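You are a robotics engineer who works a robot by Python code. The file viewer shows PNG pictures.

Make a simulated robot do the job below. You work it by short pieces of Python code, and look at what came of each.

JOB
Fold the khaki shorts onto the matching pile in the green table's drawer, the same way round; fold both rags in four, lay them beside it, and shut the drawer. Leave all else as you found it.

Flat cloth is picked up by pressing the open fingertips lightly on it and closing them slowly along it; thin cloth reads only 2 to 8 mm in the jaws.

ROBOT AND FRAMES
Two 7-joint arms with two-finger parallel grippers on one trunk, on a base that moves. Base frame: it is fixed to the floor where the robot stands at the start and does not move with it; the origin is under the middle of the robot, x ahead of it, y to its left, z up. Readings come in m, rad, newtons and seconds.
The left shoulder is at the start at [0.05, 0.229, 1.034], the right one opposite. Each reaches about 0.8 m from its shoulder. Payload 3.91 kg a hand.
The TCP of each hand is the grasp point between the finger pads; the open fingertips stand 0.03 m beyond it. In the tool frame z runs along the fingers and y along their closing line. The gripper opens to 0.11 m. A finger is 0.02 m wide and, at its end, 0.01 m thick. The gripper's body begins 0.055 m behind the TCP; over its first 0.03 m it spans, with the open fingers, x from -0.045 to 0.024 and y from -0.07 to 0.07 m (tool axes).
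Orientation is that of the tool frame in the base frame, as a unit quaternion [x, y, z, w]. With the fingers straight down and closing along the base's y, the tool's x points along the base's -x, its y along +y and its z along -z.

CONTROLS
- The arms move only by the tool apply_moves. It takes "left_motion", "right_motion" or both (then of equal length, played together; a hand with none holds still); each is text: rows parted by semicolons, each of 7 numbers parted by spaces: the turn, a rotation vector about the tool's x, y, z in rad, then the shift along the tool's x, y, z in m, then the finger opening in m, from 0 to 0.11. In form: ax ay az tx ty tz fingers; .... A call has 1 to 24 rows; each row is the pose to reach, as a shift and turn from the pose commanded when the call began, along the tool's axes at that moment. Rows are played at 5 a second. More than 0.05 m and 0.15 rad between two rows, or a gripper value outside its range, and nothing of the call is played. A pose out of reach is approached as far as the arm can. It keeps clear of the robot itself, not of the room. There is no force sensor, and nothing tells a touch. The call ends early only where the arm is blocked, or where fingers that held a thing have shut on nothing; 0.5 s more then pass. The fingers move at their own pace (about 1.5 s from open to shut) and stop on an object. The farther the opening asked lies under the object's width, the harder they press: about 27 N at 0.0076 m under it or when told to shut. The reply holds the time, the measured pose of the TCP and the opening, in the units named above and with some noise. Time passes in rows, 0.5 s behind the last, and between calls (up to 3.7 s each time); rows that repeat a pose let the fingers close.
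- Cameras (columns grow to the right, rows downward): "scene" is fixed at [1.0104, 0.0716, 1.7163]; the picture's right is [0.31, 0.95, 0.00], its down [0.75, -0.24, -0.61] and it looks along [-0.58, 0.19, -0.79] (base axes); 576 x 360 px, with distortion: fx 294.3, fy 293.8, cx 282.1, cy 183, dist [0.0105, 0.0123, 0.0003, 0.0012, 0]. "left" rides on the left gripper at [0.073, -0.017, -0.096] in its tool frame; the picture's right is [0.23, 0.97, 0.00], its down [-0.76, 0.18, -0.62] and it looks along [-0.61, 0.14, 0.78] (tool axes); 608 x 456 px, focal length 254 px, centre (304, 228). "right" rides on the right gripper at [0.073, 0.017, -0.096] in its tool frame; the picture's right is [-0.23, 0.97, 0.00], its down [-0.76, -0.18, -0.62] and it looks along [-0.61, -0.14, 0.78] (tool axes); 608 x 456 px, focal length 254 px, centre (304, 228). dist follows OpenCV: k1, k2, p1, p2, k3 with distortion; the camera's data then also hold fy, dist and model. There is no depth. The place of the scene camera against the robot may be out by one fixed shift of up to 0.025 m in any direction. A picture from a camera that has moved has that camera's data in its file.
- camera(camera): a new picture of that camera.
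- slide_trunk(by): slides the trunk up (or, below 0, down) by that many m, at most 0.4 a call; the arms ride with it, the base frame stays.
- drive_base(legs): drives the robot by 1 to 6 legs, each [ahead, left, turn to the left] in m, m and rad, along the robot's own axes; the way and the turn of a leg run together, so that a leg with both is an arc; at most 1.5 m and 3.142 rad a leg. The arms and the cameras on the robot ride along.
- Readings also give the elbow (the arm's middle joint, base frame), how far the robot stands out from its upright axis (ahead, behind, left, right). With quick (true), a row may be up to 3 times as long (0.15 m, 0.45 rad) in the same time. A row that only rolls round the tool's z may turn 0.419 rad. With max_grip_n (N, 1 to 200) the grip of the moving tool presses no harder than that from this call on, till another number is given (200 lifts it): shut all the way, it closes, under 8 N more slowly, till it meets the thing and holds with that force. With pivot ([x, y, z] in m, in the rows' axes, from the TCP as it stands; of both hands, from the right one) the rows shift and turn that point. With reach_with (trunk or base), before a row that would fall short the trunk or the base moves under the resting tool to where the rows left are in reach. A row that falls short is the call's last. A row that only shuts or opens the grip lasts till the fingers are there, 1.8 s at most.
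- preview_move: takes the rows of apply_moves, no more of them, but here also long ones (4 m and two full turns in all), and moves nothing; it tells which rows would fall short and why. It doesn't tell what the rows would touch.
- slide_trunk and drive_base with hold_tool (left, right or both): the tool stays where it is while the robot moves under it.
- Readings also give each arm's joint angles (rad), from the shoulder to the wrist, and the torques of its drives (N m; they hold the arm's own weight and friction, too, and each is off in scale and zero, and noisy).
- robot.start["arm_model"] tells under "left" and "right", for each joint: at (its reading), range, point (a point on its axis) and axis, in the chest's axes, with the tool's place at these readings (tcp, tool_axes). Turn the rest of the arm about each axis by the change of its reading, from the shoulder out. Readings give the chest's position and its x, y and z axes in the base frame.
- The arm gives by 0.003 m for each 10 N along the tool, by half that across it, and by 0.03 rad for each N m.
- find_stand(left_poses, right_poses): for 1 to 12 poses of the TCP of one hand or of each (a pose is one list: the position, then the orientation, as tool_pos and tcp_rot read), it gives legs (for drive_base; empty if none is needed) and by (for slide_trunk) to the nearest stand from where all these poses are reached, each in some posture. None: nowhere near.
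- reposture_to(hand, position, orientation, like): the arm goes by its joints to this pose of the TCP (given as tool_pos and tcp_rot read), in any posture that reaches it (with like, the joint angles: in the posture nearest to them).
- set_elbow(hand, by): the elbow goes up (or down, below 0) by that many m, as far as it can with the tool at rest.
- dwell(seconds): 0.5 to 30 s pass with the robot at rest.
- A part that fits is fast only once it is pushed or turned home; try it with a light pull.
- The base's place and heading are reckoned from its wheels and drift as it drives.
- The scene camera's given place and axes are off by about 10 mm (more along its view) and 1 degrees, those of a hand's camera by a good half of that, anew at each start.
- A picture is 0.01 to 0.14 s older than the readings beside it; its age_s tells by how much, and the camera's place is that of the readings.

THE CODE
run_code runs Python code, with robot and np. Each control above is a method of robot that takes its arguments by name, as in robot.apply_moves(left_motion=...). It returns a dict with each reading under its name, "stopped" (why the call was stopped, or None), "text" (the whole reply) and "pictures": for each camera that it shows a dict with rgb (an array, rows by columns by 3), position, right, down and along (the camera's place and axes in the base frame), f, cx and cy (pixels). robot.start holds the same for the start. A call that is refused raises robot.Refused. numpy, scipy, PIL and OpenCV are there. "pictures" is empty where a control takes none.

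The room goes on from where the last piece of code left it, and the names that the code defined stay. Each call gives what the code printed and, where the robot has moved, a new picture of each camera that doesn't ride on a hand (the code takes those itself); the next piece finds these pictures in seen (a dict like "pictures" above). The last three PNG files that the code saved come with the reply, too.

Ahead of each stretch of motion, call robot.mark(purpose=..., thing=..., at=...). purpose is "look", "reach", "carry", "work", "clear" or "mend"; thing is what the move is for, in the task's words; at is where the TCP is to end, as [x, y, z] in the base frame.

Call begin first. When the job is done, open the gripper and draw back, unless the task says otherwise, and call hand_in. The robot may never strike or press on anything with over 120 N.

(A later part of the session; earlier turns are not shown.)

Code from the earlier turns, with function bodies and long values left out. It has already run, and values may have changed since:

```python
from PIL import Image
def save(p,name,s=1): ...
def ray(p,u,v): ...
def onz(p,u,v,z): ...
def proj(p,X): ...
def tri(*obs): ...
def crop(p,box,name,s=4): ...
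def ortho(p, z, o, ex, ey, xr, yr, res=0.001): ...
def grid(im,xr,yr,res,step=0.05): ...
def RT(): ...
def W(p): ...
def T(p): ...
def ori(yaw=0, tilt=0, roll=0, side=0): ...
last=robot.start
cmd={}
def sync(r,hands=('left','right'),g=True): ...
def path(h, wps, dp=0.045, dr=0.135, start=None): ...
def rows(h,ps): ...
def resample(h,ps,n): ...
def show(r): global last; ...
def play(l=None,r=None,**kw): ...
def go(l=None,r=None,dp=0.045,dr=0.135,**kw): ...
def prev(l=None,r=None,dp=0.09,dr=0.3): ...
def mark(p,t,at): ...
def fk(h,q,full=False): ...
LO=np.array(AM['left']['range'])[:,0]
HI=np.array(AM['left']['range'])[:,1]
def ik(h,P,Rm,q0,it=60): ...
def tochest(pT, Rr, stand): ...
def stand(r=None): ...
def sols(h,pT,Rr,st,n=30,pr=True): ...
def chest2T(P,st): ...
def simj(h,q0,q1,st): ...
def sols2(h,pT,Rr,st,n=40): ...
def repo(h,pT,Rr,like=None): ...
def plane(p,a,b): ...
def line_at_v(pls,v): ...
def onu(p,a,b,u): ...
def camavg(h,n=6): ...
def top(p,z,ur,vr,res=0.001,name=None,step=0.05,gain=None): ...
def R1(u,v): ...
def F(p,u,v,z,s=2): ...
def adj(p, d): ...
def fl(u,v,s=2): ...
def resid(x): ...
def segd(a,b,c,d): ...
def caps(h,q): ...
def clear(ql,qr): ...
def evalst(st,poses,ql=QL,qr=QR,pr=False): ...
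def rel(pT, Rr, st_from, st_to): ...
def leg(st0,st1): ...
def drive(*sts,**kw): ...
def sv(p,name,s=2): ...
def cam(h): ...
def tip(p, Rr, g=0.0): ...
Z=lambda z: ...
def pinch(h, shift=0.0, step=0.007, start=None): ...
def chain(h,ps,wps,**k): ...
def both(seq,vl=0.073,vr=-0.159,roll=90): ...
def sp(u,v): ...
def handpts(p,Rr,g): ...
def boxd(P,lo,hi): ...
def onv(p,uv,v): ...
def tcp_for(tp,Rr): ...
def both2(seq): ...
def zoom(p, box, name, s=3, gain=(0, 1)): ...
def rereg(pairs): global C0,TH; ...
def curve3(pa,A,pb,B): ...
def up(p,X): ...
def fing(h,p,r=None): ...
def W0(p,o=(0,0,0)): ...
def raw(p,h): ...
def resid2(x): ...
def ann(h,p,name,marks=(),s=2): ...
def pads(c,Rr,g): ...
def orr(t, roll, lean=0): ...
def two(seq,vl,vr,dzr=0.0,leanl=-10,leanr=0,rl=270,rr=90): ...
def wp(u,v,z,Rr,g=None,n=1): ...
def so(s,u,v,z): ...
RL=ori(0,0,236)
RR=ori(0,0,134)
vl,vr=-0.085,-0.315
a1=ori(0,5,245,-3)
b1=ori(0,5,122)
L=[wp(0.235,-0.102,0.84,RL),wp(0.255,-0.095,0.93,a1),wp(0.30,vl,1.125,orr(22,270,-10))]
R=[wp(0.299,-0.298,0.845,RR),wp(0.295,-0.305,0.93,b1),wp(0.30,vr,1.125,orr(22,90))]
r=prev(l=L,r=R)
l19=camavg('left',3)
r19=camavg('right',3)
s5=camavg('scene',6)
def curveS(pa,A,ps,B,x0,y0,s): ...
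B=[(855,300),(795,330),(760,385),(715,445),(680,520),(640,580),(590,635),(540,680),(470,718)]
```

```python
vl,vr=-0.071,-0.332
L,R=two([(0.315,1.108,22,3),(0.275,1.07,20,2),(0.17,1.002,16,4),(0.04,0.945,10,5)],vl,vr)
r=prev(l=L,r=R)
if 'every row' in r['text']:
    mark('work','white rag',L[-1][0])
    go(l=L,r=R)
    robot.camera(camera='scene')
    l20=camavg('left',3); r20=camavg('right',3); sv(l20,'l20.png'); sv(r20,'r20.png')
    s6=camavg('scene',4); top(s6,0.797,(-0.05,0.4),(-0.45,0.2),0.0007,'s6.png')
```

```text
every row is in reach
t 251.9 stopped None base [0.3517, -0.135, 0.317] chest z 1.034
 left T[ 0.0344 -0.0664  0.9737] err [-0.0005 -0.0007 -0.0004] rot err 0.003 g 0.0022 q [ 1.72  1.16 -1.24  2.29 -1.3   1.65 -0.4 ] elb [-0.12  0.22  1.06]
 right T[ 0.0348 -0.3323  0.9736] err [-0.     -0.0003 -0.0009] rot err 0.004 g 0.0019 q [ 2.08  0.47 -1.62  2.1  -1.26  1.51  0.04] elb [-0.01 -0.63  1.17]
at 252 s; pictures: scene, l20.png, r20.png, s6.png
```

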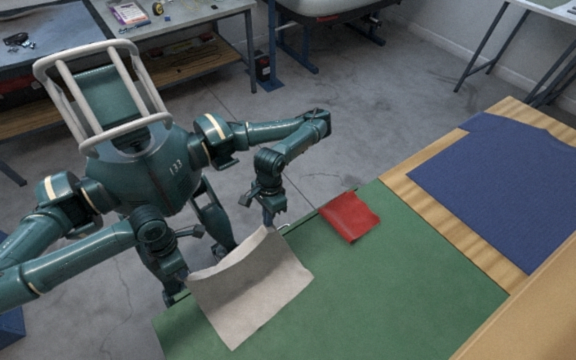

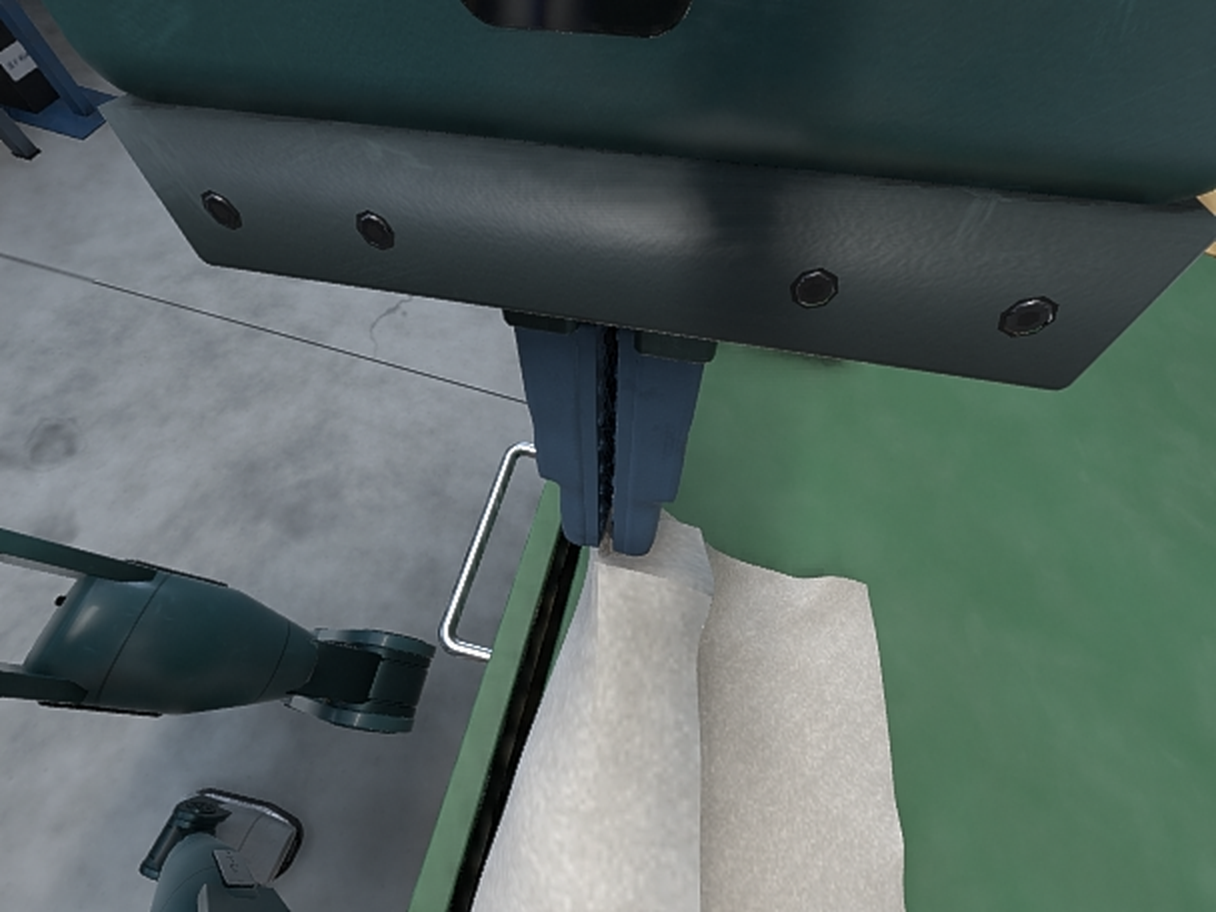

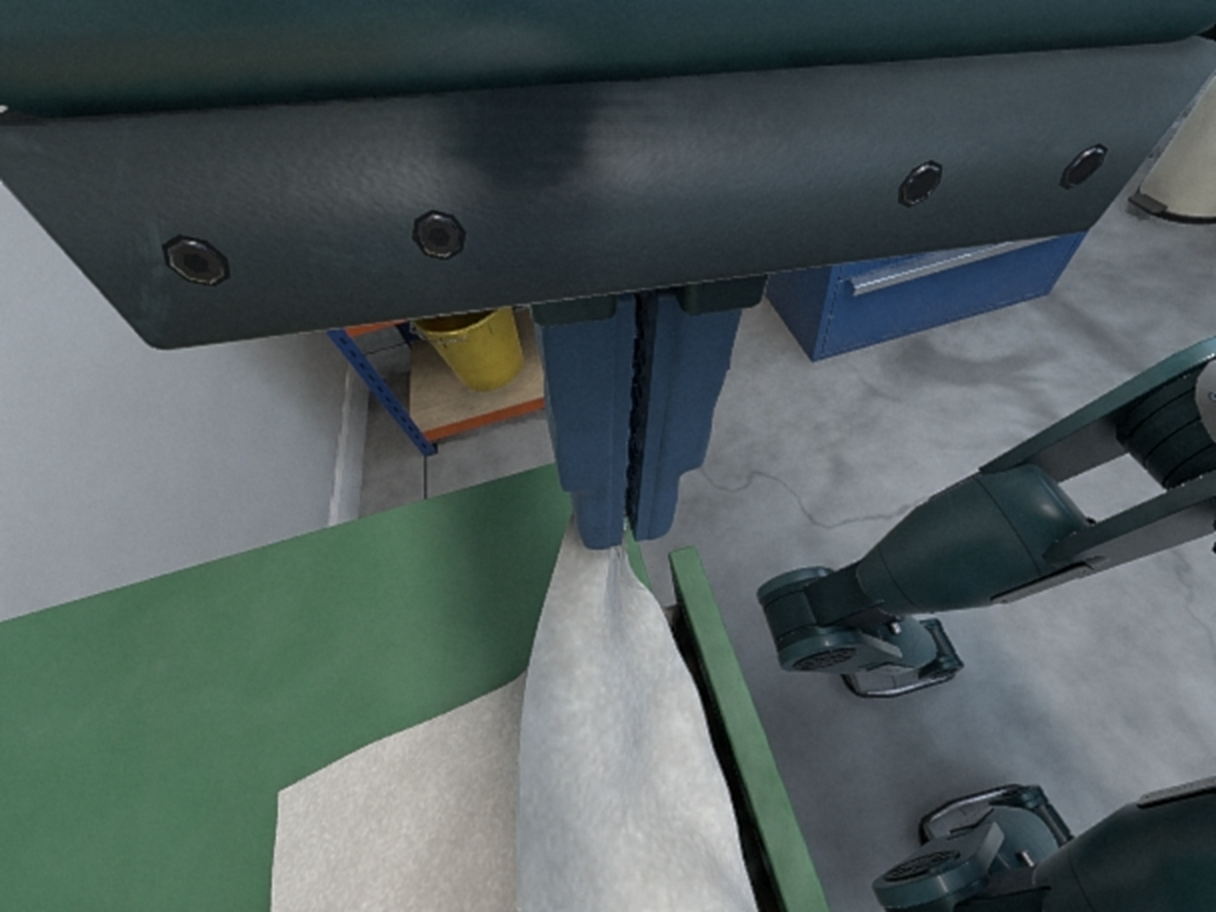

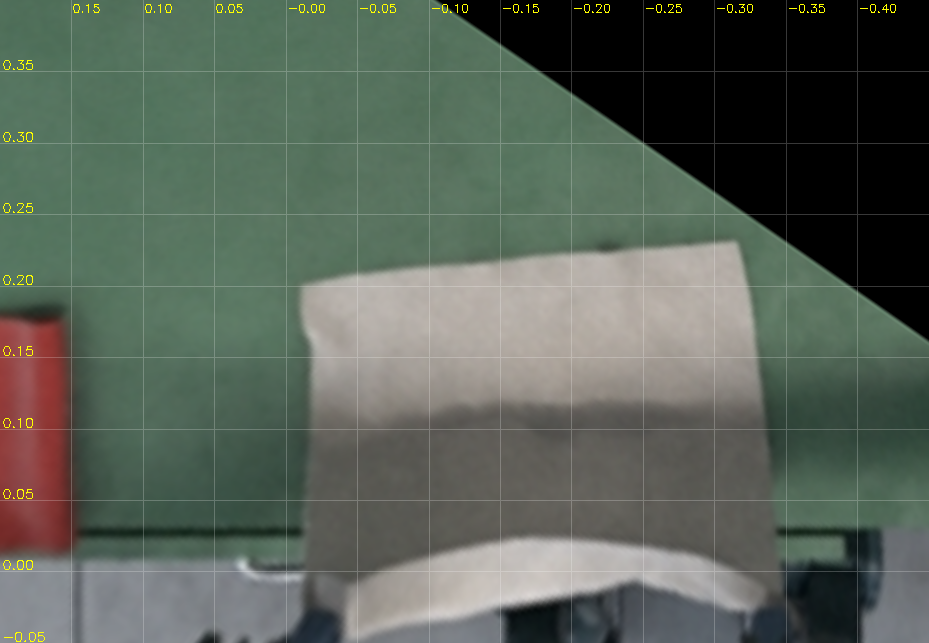

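```python
print(F(l20,866,585,0.797),F(r20,279,792,0.797),F(l20,720,552,0.797),F(r20,520,678,0.797))
CL=np.array([0.202,-0.012]);CR=np.array([0.232,-0.316])
b_=(CL-CR)/np.linalg.norm(CL-CR);a_=np.array([b_[1],-b_[0]]);yw=np.degrees(np.arctan2(a_[1],a_[0]));print(a_,b_,yw,np.linalg.norm(CL-CR))
fL=CL-0.052*a_-0.028*b_; fR=CR-0.025*a_+0.013*b_;print(fL,fR,np.linalg.norm(fL-fR))
def oL(t,y=yw): return ori(y,t,270,-6)
def oR(t,y=yw): return ori(y,t,90,0)
L=[wp(*(fL-0.105*a_-0.008*b_),0.905,oL(6,4),None,2),wp(*(fL-0.045*a_),0.882,oL(2),None,3),wp(*(fL-0.003*a_),0.848,oL(-3),None,3)]
R=[wp(*(fR-0.145*a_-0.006*b_),0.922,oR(6,4),None,2),wp(*(fR-0.06*a_),0.897,oR(2),None,3),wp(*(fR-0.004*a_),0.85,oR(-3),None,3)]
for a,b in zip(L,R): print(a[0].round(3),b[0].round(3),np.linalg.norm(a[0]-b[0]).round(3))
r=prev(l=L,r=R)
```

```text
[ 0.2079 -0.013   0.797 ] [ 0.2399 -0.3181  0.797 ] [ 0.1165 -0.0166  0.797 ] [ 0.1144 -0.339   0.797 ]
[0.9952 0.0982] [-0.0982  0.9952] 5.635940698293444 0.3054766766874355
[ 0.153 -0.045] [ 0.2058 -0.3055] 0.26585129774298694
[ 0.046 -0.06   0.935] [ 0.059 -0.326  0.952] 0.266
[ 0.107 -0.046  0.912] [ 0.145 -0.312  0.927] 0.268
[ 0.151 -0.042  0.878] [ 0.203 -0.306  0.88 ] 0.269
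every row is in reach
at 252 s; pictures: scene
```

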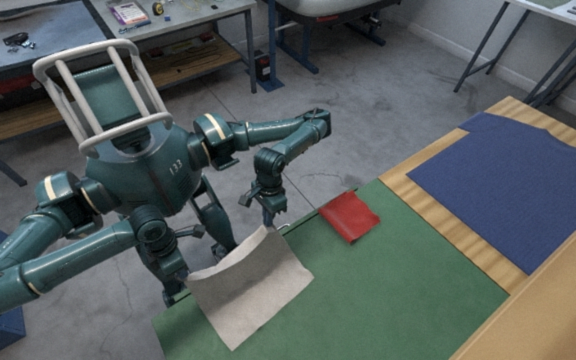

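```python
CL=np.array([0.206,-0.013]);CR=np.array([0.238,-0.318])
fL=CL-0.052*a_-0.028*b_; fR=CR-0.025*a_+0.013*b_
L=[wp(*(fL-0.105*a_-0.008*b_),0.905,oL(6,4),None,2),wp(*(fL-0.045*a_),0.882,oL(2),None,3),wp(*(fL-0.003*a_),0.848,oL(-3),None,3)]
R=[wp(*(fR-0.145*a_-0.006*b_),0.922,oR(6,4),None,2),wp(*(fR-0.06*a_),0.897,oR(2),None,3),wp(*(fR-0.004*a_),0.85,oR(-3),None,3)]
mark('work','white rag',tcp_for((*fL,0.809),oL(-5)))
go(l=L,r=R)
l21=camavg('left',3); r21=camavg('right',3); sv(l21,'l21.png'); sv(r21,'r21.png')
s7=camavg('scene',4); top(s7,0.797,(-0.05,0.4),(-0.45,0.2),0.0007,'s7.png')
```

```text
t 254.8 stopped None base [0.3516, -0.135, 0.317] chest z 1.035
 left T[ 0.155  -0.0432  0.8785] err [-0.0003 -0.0002  0.0007] rot err 0.007 g 0.0022 q [ 1.54  0.92 -1.44  1.75 -1.46  1.63 -0.64] elb [-0.05  0.18  1.03]
 right T[ 0.2096 -0.3074  0.8801] err [0.0002 0.0003 0.0001] rot err 0.003 g 0.0019 q [ 1.75  0.19 -1.75  1.24 -1.31  1.53 -0.65] elb [ 0.05 -0.55  1.09]
at 255 s; pictures: scene, l21.png, r21.png, s7.png
```

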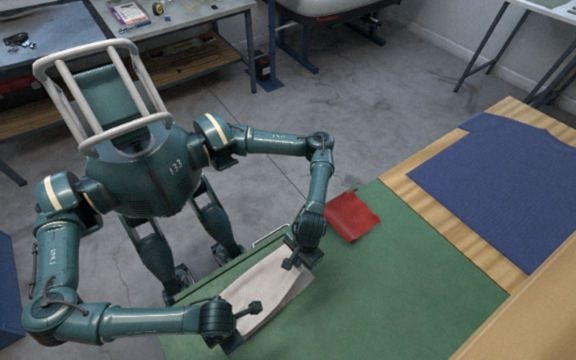

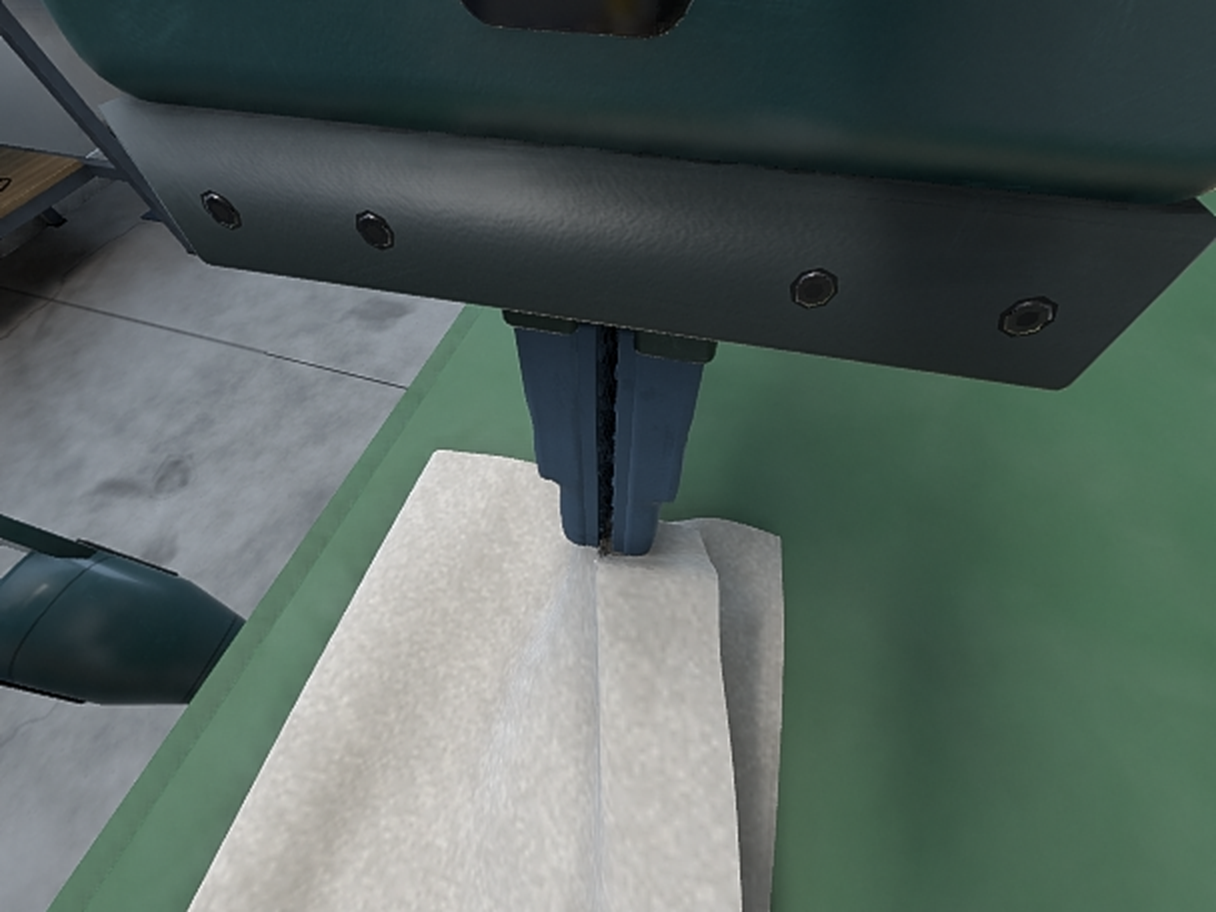

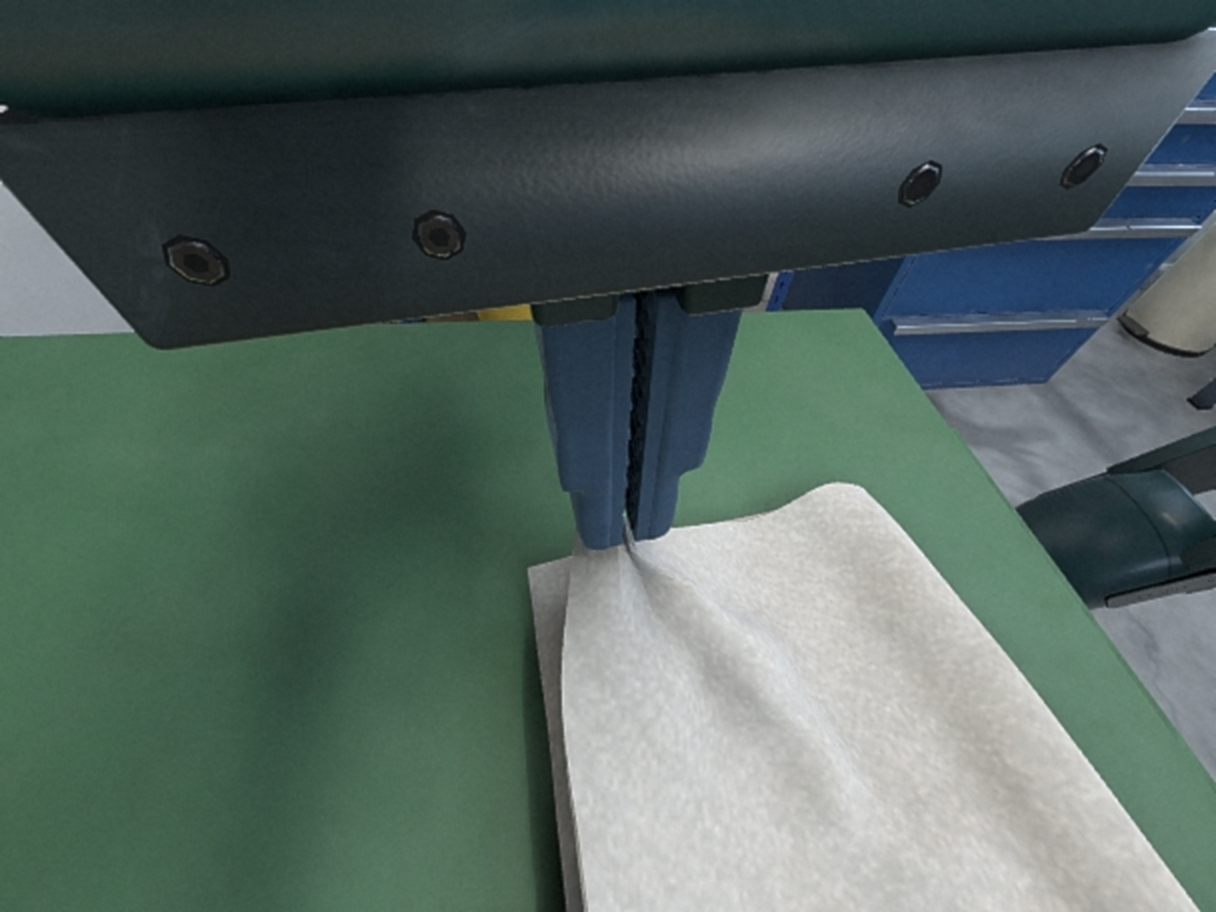

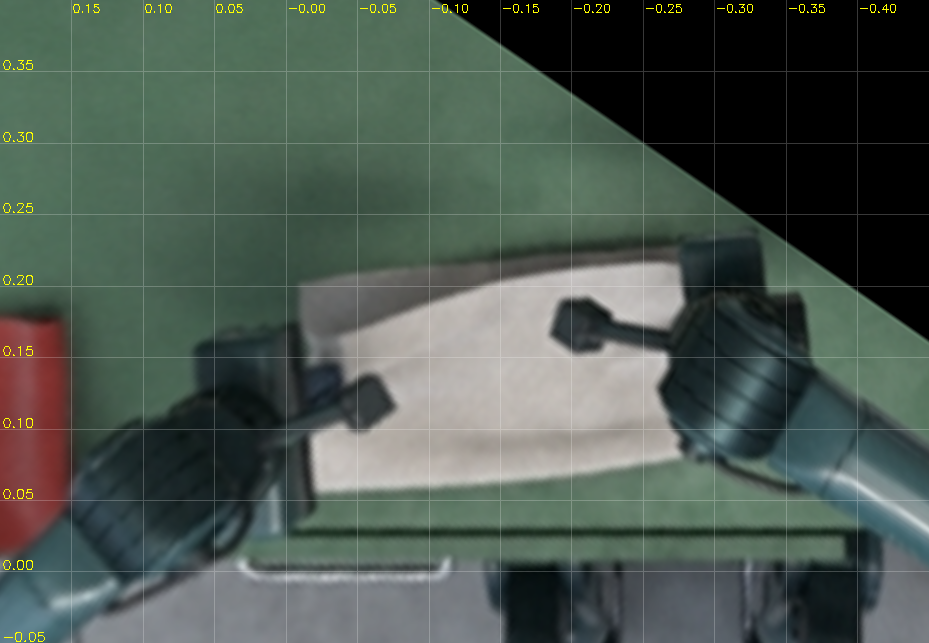

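```python
print(F(l21,780,537,0.797),F(r21,529,567,0.797),F(l21,437,451,0.812),F(r21,862,490,0.812), F(l21,698,530,0.845))
fL2=fL+0.005*a_+0.001*b_;fR2=fR+0.001*a_+0.001*b_
go(l=[wp(*(fL2),0.825,oL(-5),None,1),wp(*(fL2),0.809,oL(-6),None,2)],r=[wp(*(fR2),0.826,oR(-5),None,1),wp(*fR2,0.809,oR(-6),None,2)])
l22=camavg('left',3); r22=camavg('right',3); sv(l22,'l22.png'); sv(r22,'r22.png')
s8=camavg('scene',4); top(s8,0.8,(-0.05,0.4),(-0.45,0.2),0.0007,'s8.png')
```

```text
[ 0.2067 -0.0115  0.797 ] [ 0.2365 -0.3194  0.797 ] [ 0.0677 -0.0207  0.812 ] [ 0.1068 -0.3325  0.812 ] [ 0.1772 -0.0401  0.845 ]
t 255.9 stopped None base [0.3516, -0.135, 0.317] chest z 1.035
 left T[ 0.1645 -0.0422  0.8388] err [-0.0002 -0.0011  0.0001] rot err 0.006 g 0.0022 q [ 1.47  0.89 -1.46  1.67 -1.48  1.59 -0.69] elb [-0.05  0.18  1.02]
 right T[ 0.2163 -0.3065  0.841 ] err [ 0.0005 -0.0004  0.0022] rot err 0.002 g 0.0019 q [ 1.68  0.15 -1.77  1.14 -1.32  1.51 -0.71] elb [ 0.05 -0.54  1.06]
at 256 s; pictures: scene, l22.png, r22.png, s8.png
```

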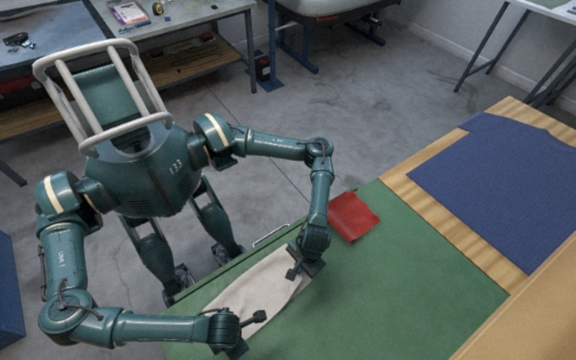

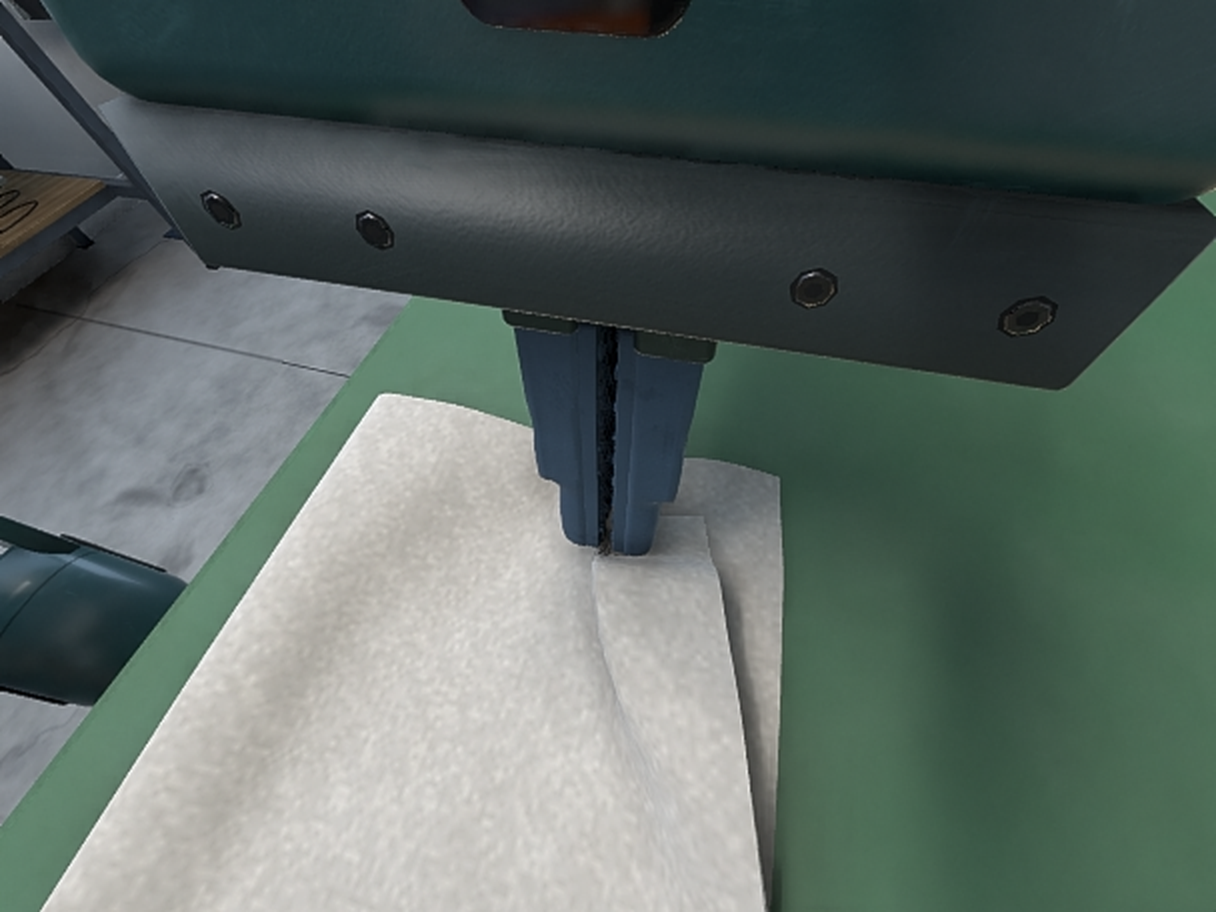

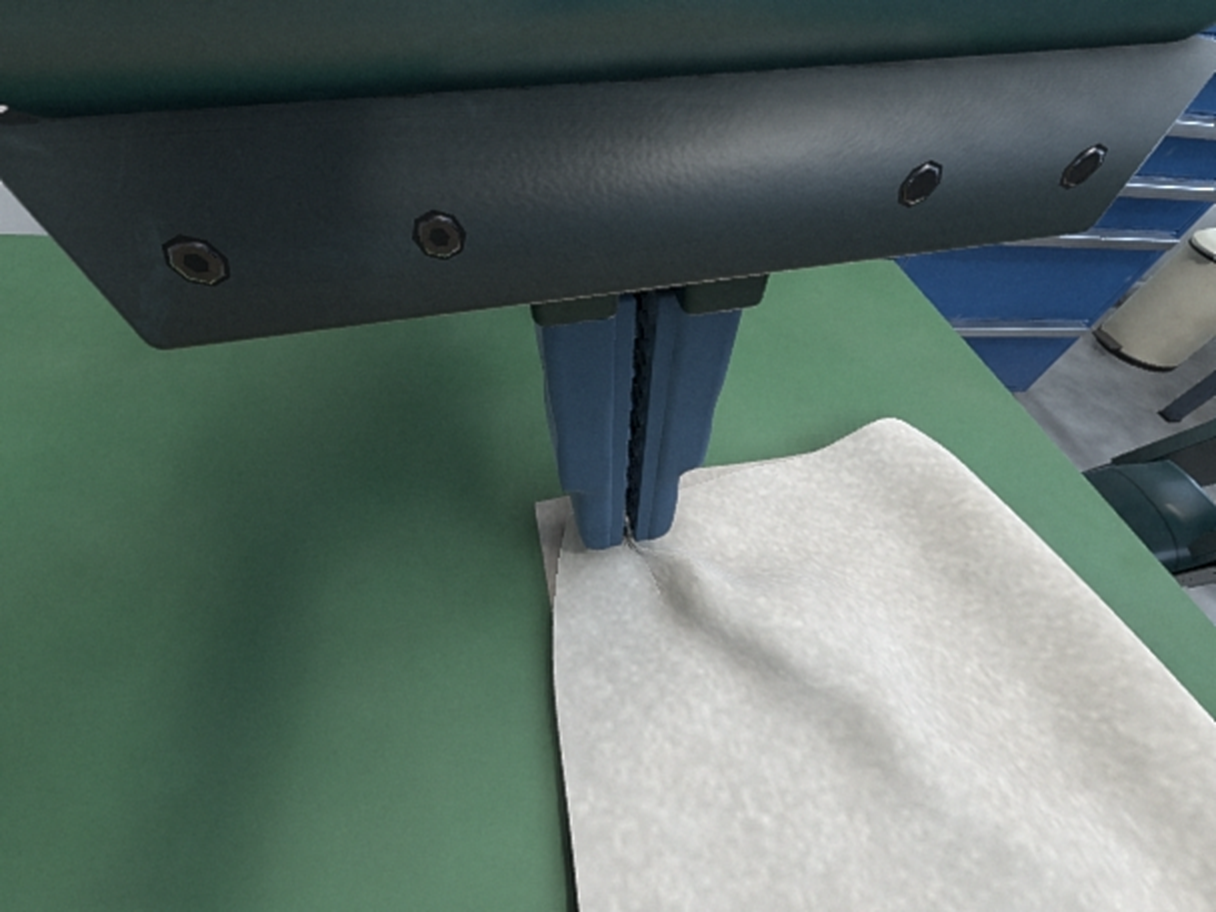

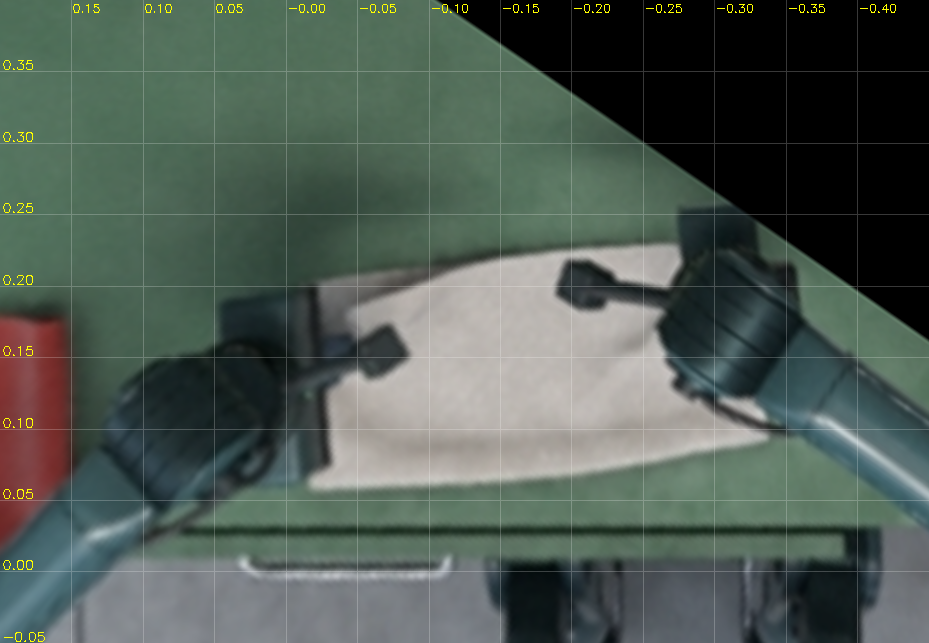

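```python
A3=np.r_[a_,0]
pL=T(cmd['left'][0]);pR=T(cmd['right'][0])
mark('clear','white rag',pL+0.05*A3+Z(0.07))
go(l=[(pL+0.008*A3+Z(0.001),None,0.016),(pL+0.018*A3+Z(0.002),None,0.034,2),(pL+0.035*A3+Z(0.012),None,0.038,2),(pL+0.03*A3+np.array([0,0.03,0.085]),ori(yw,3,270,-3),0.038,2)],
   r=[(pR+0.008*A3+Z(0.001),None,0.016),(pR+0.018*A3+Z(0.002),None,0.034,2),(pR+0.03*A3+Z(0.012),None,0.038,2),(pR+0.02*A3+np.array([0,-0.0,0.085]),ori(yw,3,90,0),0.038,2)])
l23=camavg('left',3); r23=camavg('right',3); sv(l23,'l23.png'); sv(r23,'r23.png')
s9=camavg('scene',4); top(s9,0.8,(-0.05,0.4),(-0.45,0.2),0.0007,'s9.png')
```

```text
t 258.2 stopped None base [0.3516, -0.135, 0.317] chest z 1.032
 left T[ 0.1945 -0.0082  0.9239] err [-0.0001 -0.      0.0002] rot err 0.004 g 0.0389 q [ 1.66  0.91 -1.45  1.61 -1.51  1.69 -0.76] elb [-0.05  0.18  1.05]
 right T[ 0.2351 -0.3039  0.9241] err [-0.0007  0.0002  0.0003] rot err 0.004 g 0.0389 q [ 1.82  0.17 -1.72  1.17 -1.34  1.54 -0.69] elb [ 0.04 -0.54  1.11]
at 258 s; pictures: scene, l23.png, r23.png, s9.png
```

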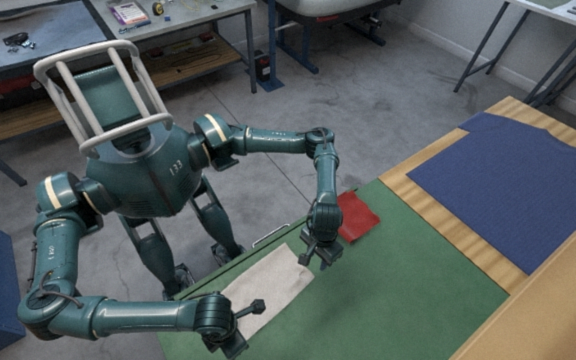

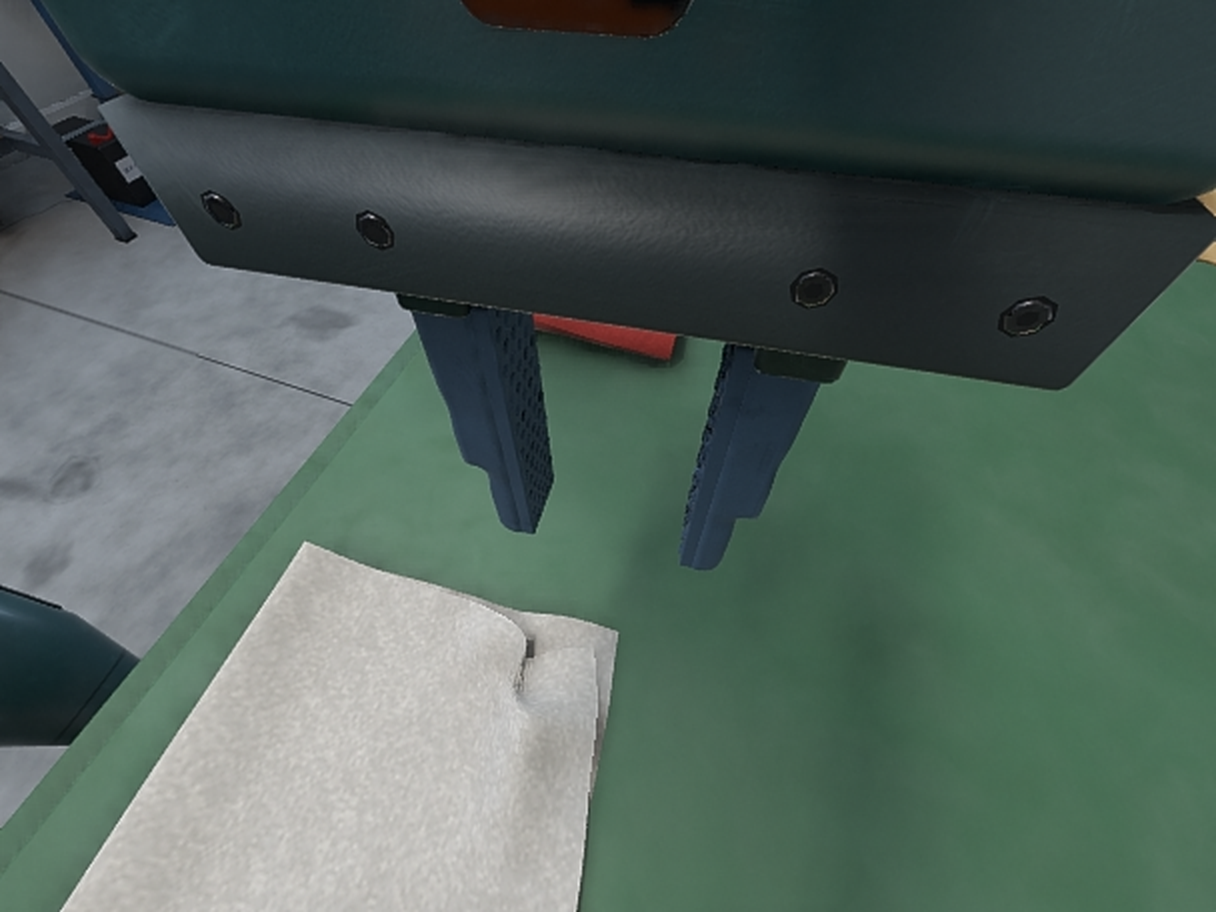

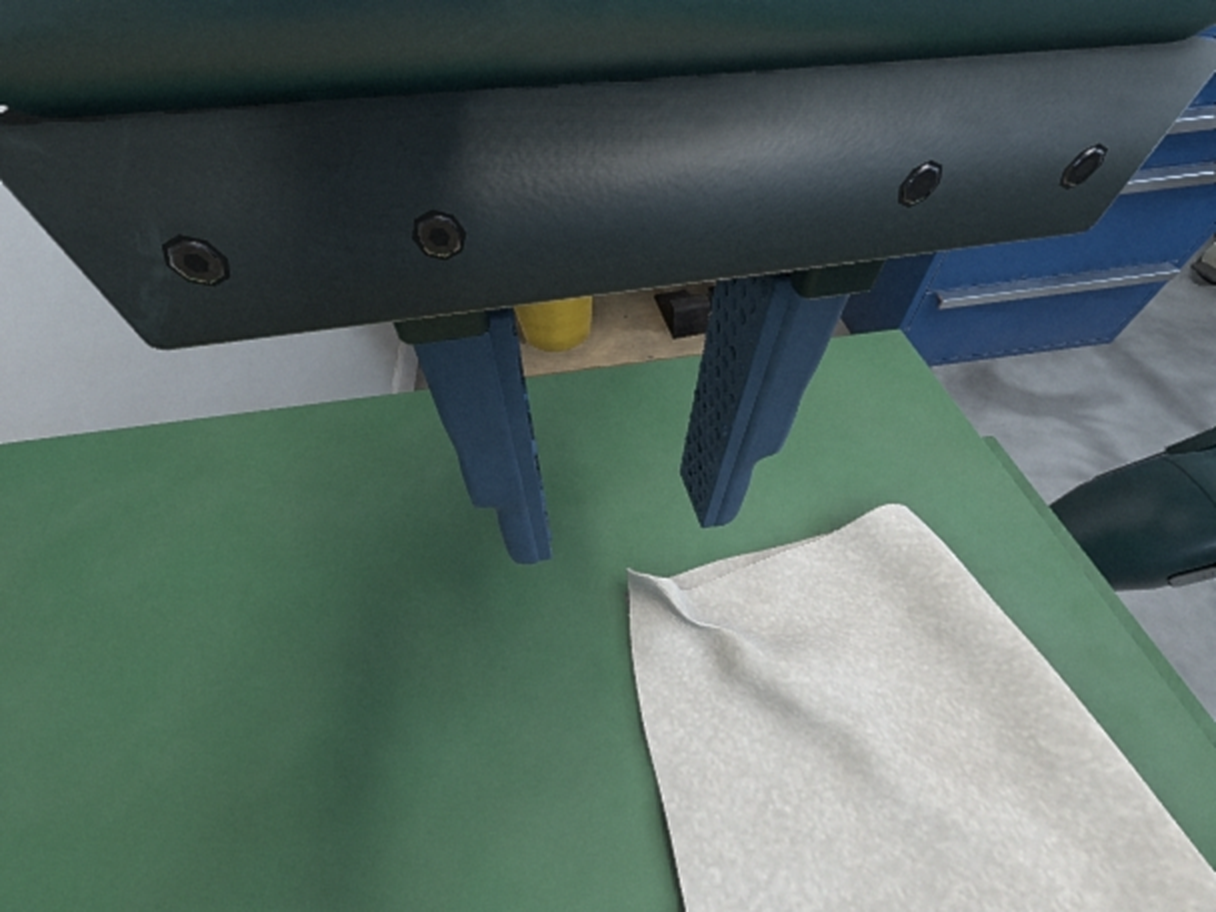

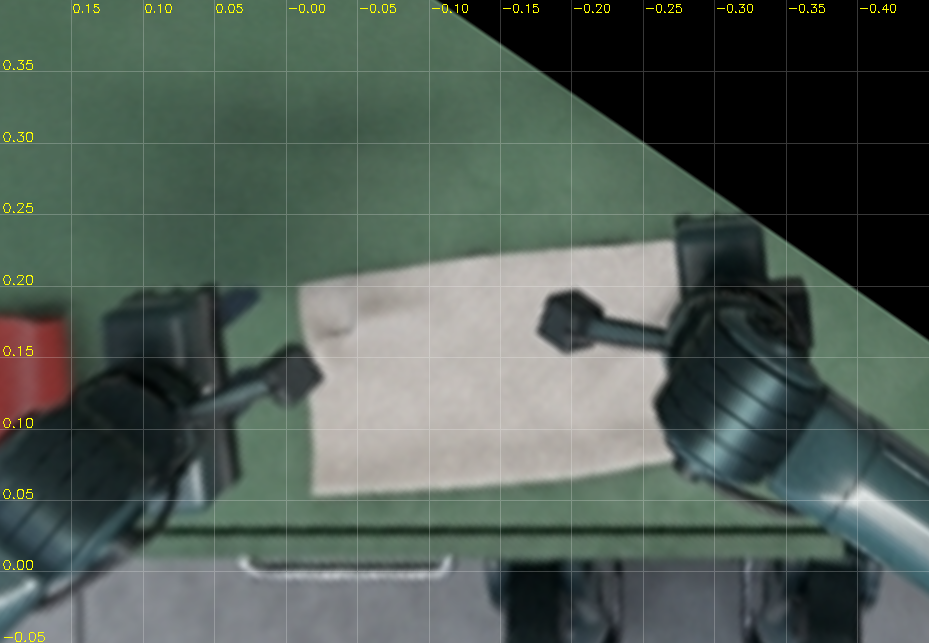

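```python
l23=camavg('left',8); r23=camavg('right',8)
a=top(l23,0.799,(0.03,0.26),(-0.12,0.03),0.00025,None,0.02,gain=(60,1.5)); b=top(r23,0.799,(0.03,0.26),(-0.38,-0.23),0.00025,None,0.02,gain=(60,1.5))
Image.fromarray(np.hstack([a,b])).save('t.png')
zoom(l23,(280,520,660,760),'a.png',3,(80,1.8)); zoom(r23,(600,480,960,700),'b.png',3,(80,1.8))
```

```text
at 258 s; pictures: t.png, a.png, b.png
```

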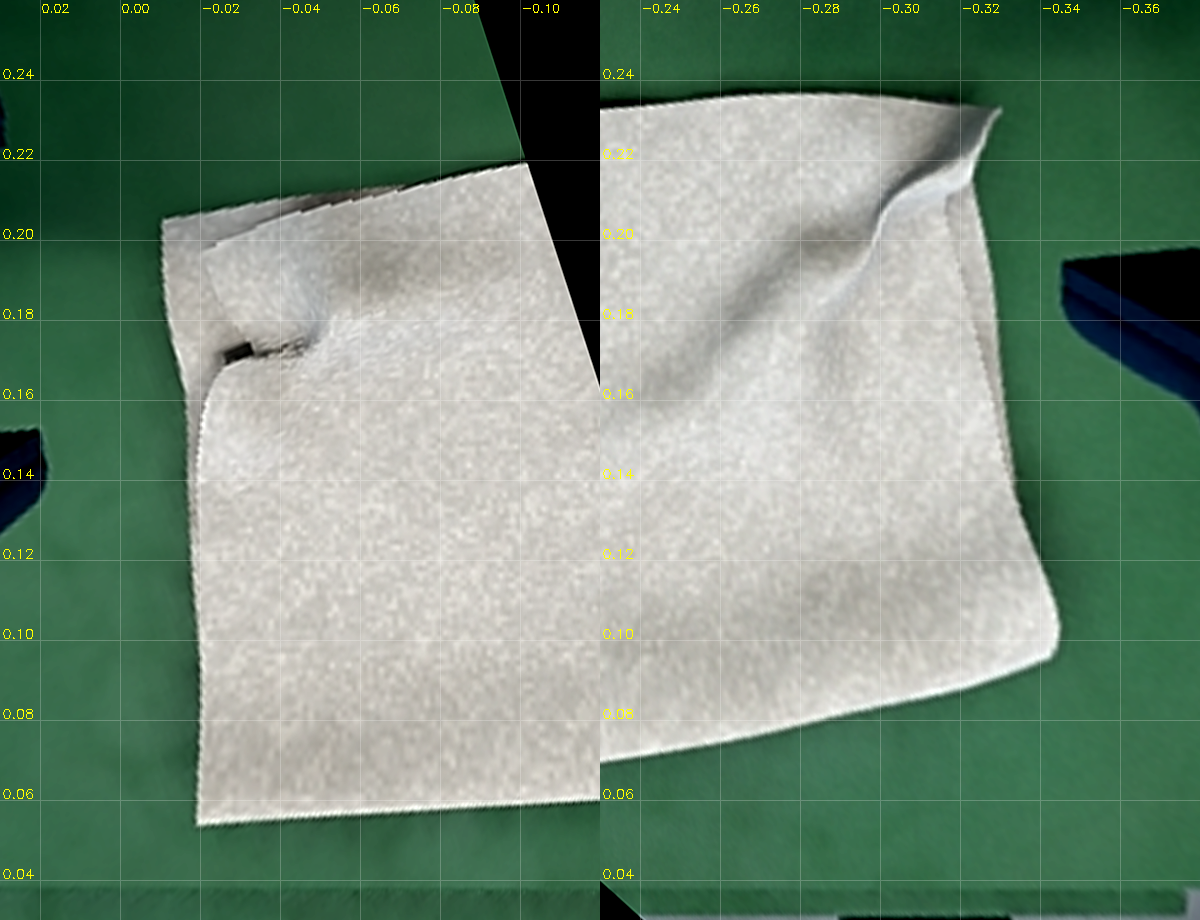

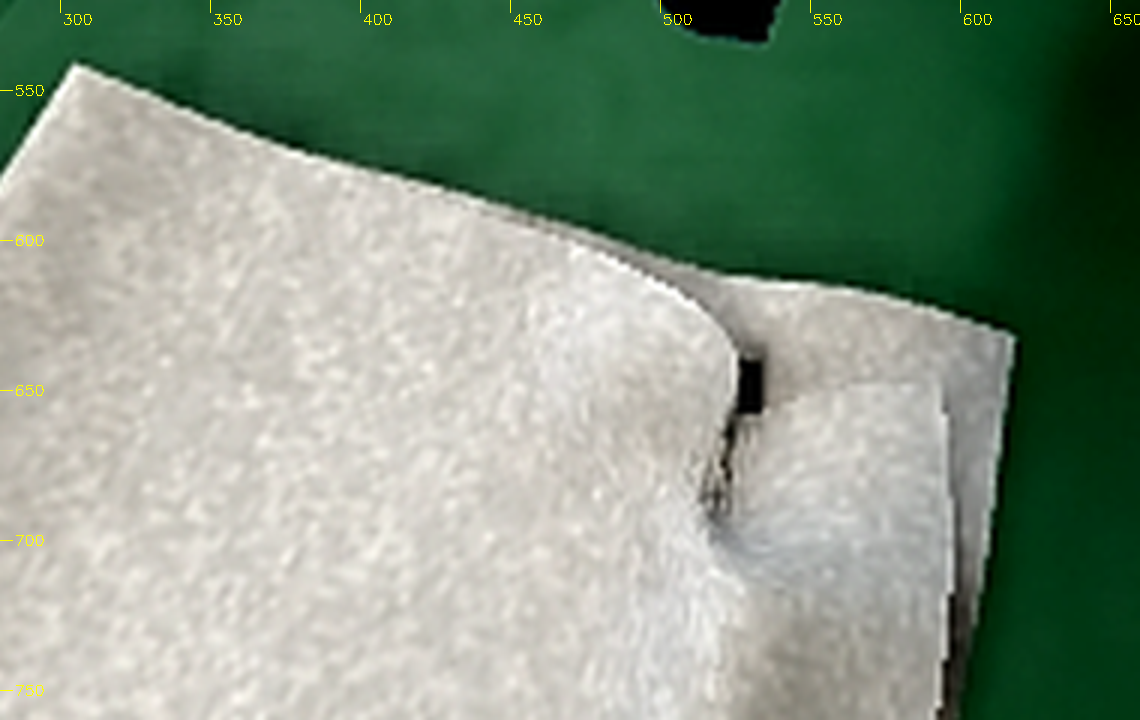

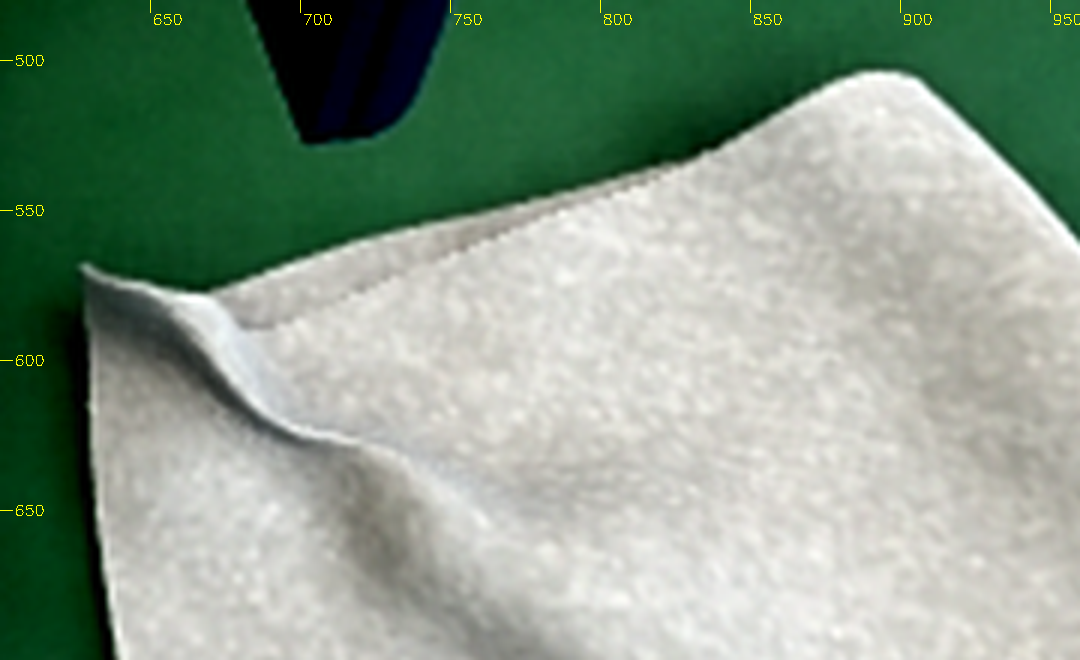

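```python
cP=np.array([0.180,-0.2995]);RP=ori(7,0,180,1.4)
def oF(s,y=6,t=0): return ori(y,t,180,s)
L=[wp(0.19,-0.16,0.885,ori(6,0,225,0),0.046),wp(*cP,0.845,RP,0.046),wp(*cP,0.822,RP,0.046)]
R=[((0.13,-0.46,0.97),ori(0,14,90),0.045),((0.03,-0.58,0.98),ori(0,25,90),0.06)]
r=prev(l=L,r=R)
L2=L+[wp(*cP,0.796,RP),wp(0.175,-0.23,0.90,oF(-15)),wp(0.165,-0.15,0.92,oF(-30)),wp(0.15,-0.04,0.83,oF(-46))]
r=prev(l=L2,r=R)
```

```text
every row is in reach
left hand would fall short: row 6 (row 6: the arm would meet the other arm; short by 0.02 m and 0.105 rad; another posture of the arm reaches the last pose; with reach_with the robot looks for a place from which the rows are in reach)
at 258 s; pictures: scene
```

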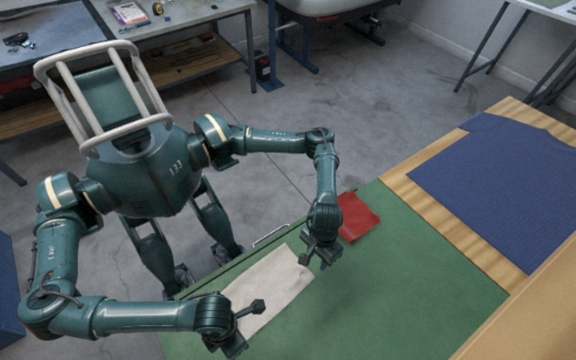

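```python
q=np.array(last['left_joint angles']);st=stand();ok=True
ps=path('left',L2)
for i,(p,Rr,g) in enumerate(ps):
    q,e=ik('left',*tochest(T(p),Rr,st),q,60)
    if i%3==0 or i==len(ps)-1: print(i,T(p).round(3),q.round(2),round(e,4),round(np.minimum(q-LO,HI-q).min(),2),handpts(p,Rr,0.0)[:8,2].min().round(3))
    ok&=e<0.002
print(LO,HI,ok)
```

```text
0 [ 0.194 -0.033  0.922] [ 1.67  0.85 -1.46  1.63 -1.5   1.69 -0.55] 0.0 0.32 0.972
3 [ 0.192 -0.109  0.918] [ 1.68  0.66 -1.48  1.6  -1.49  1.7   0.01] 0.0 0.31 0.971
6 [ 0.188 -0.183  0.908] [ 1.67  0.46 -1.51  1.53 -1.49  1.69  0.53] 0.0 0.32 0.963
9 [ 0.183 -0.253  0.888] [ 1.65  0.26 -1.54  1.43 -1.51  1.65  1.02] 0.0 0.36 0.942
12 [ 0.18  -0.3    0.852] [ 1.6   0.12 -1.59  1.32 -1.54  1.59  1.33] 0.0 0.42 0.905
15 [ 0.176 -0.248  0.895] [ 1.62  0.39 -1.48  1.56 -1.48  1.52  1.28] 0.0 0.48 0.937
18 [ 0.163 -0.135  0.946] [ 1.53  0.87 -1.26  1.77 -1.27  1.4   1.02] 0.0001 0.61 0.959
21 [ 0.152 -0.048  0.875] [ 1.24  1.17 -1.21  1.78 -1.1   1.2   0.6 ] 0.0 0.73 0.869
22 [ 0.148 -0.019  0.851] [ 1.15  1.23 -1.2   1.73 -0.99  1.16  0.42] 0.0 0.79 0.839
[-1.1519 -0.4014 -2.5656  0.0349 -2.8623 -2.0071 -3.002 ] [2.9671 2.5656 2.5656 2.5133 2.8623 2.0071 3.002 ] True
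at 258 s; pictures: none, as the robot has not moved
```

```python
mark('reach','white rag',tcp_for((*cP,0.796),RP))
go(l=L,r=R)
l24=camavg('left',6)
ann('left',l24,'l24.png',pads((*cP,0.799),RP,0.046))
top(l24,0.799,(0.08,0.26),(-0.37,-0.22),0.0002,'t.png',0.01,gain=(40,1.5))
```

```text
t 261.2 stopped None base [0.3516, -0.135, 0.317] chest z 1.035
 left T[ 0.18   -0.3006  0.8518] err [-0.0001 -0.0003 -0.0002] rot err 0.004 g 0.0451 q [ 1.59  0.13 -1.57  1.33 -1.56  1.6   1.32] elb [ 0.05 -0.03  1.04]
 right T[ 0.03   -0.5806  0.9798] err [-0.     -0.0006 -0.0002] rot err 0.003 g 0.0599 q [ 2.17  1.47 -1.66  2.44 -1.51  1.6  -0.6 ] elb [-0.21 -0.82  1.06]
at 261 s; pictures: scene, l24.png, t.png
```

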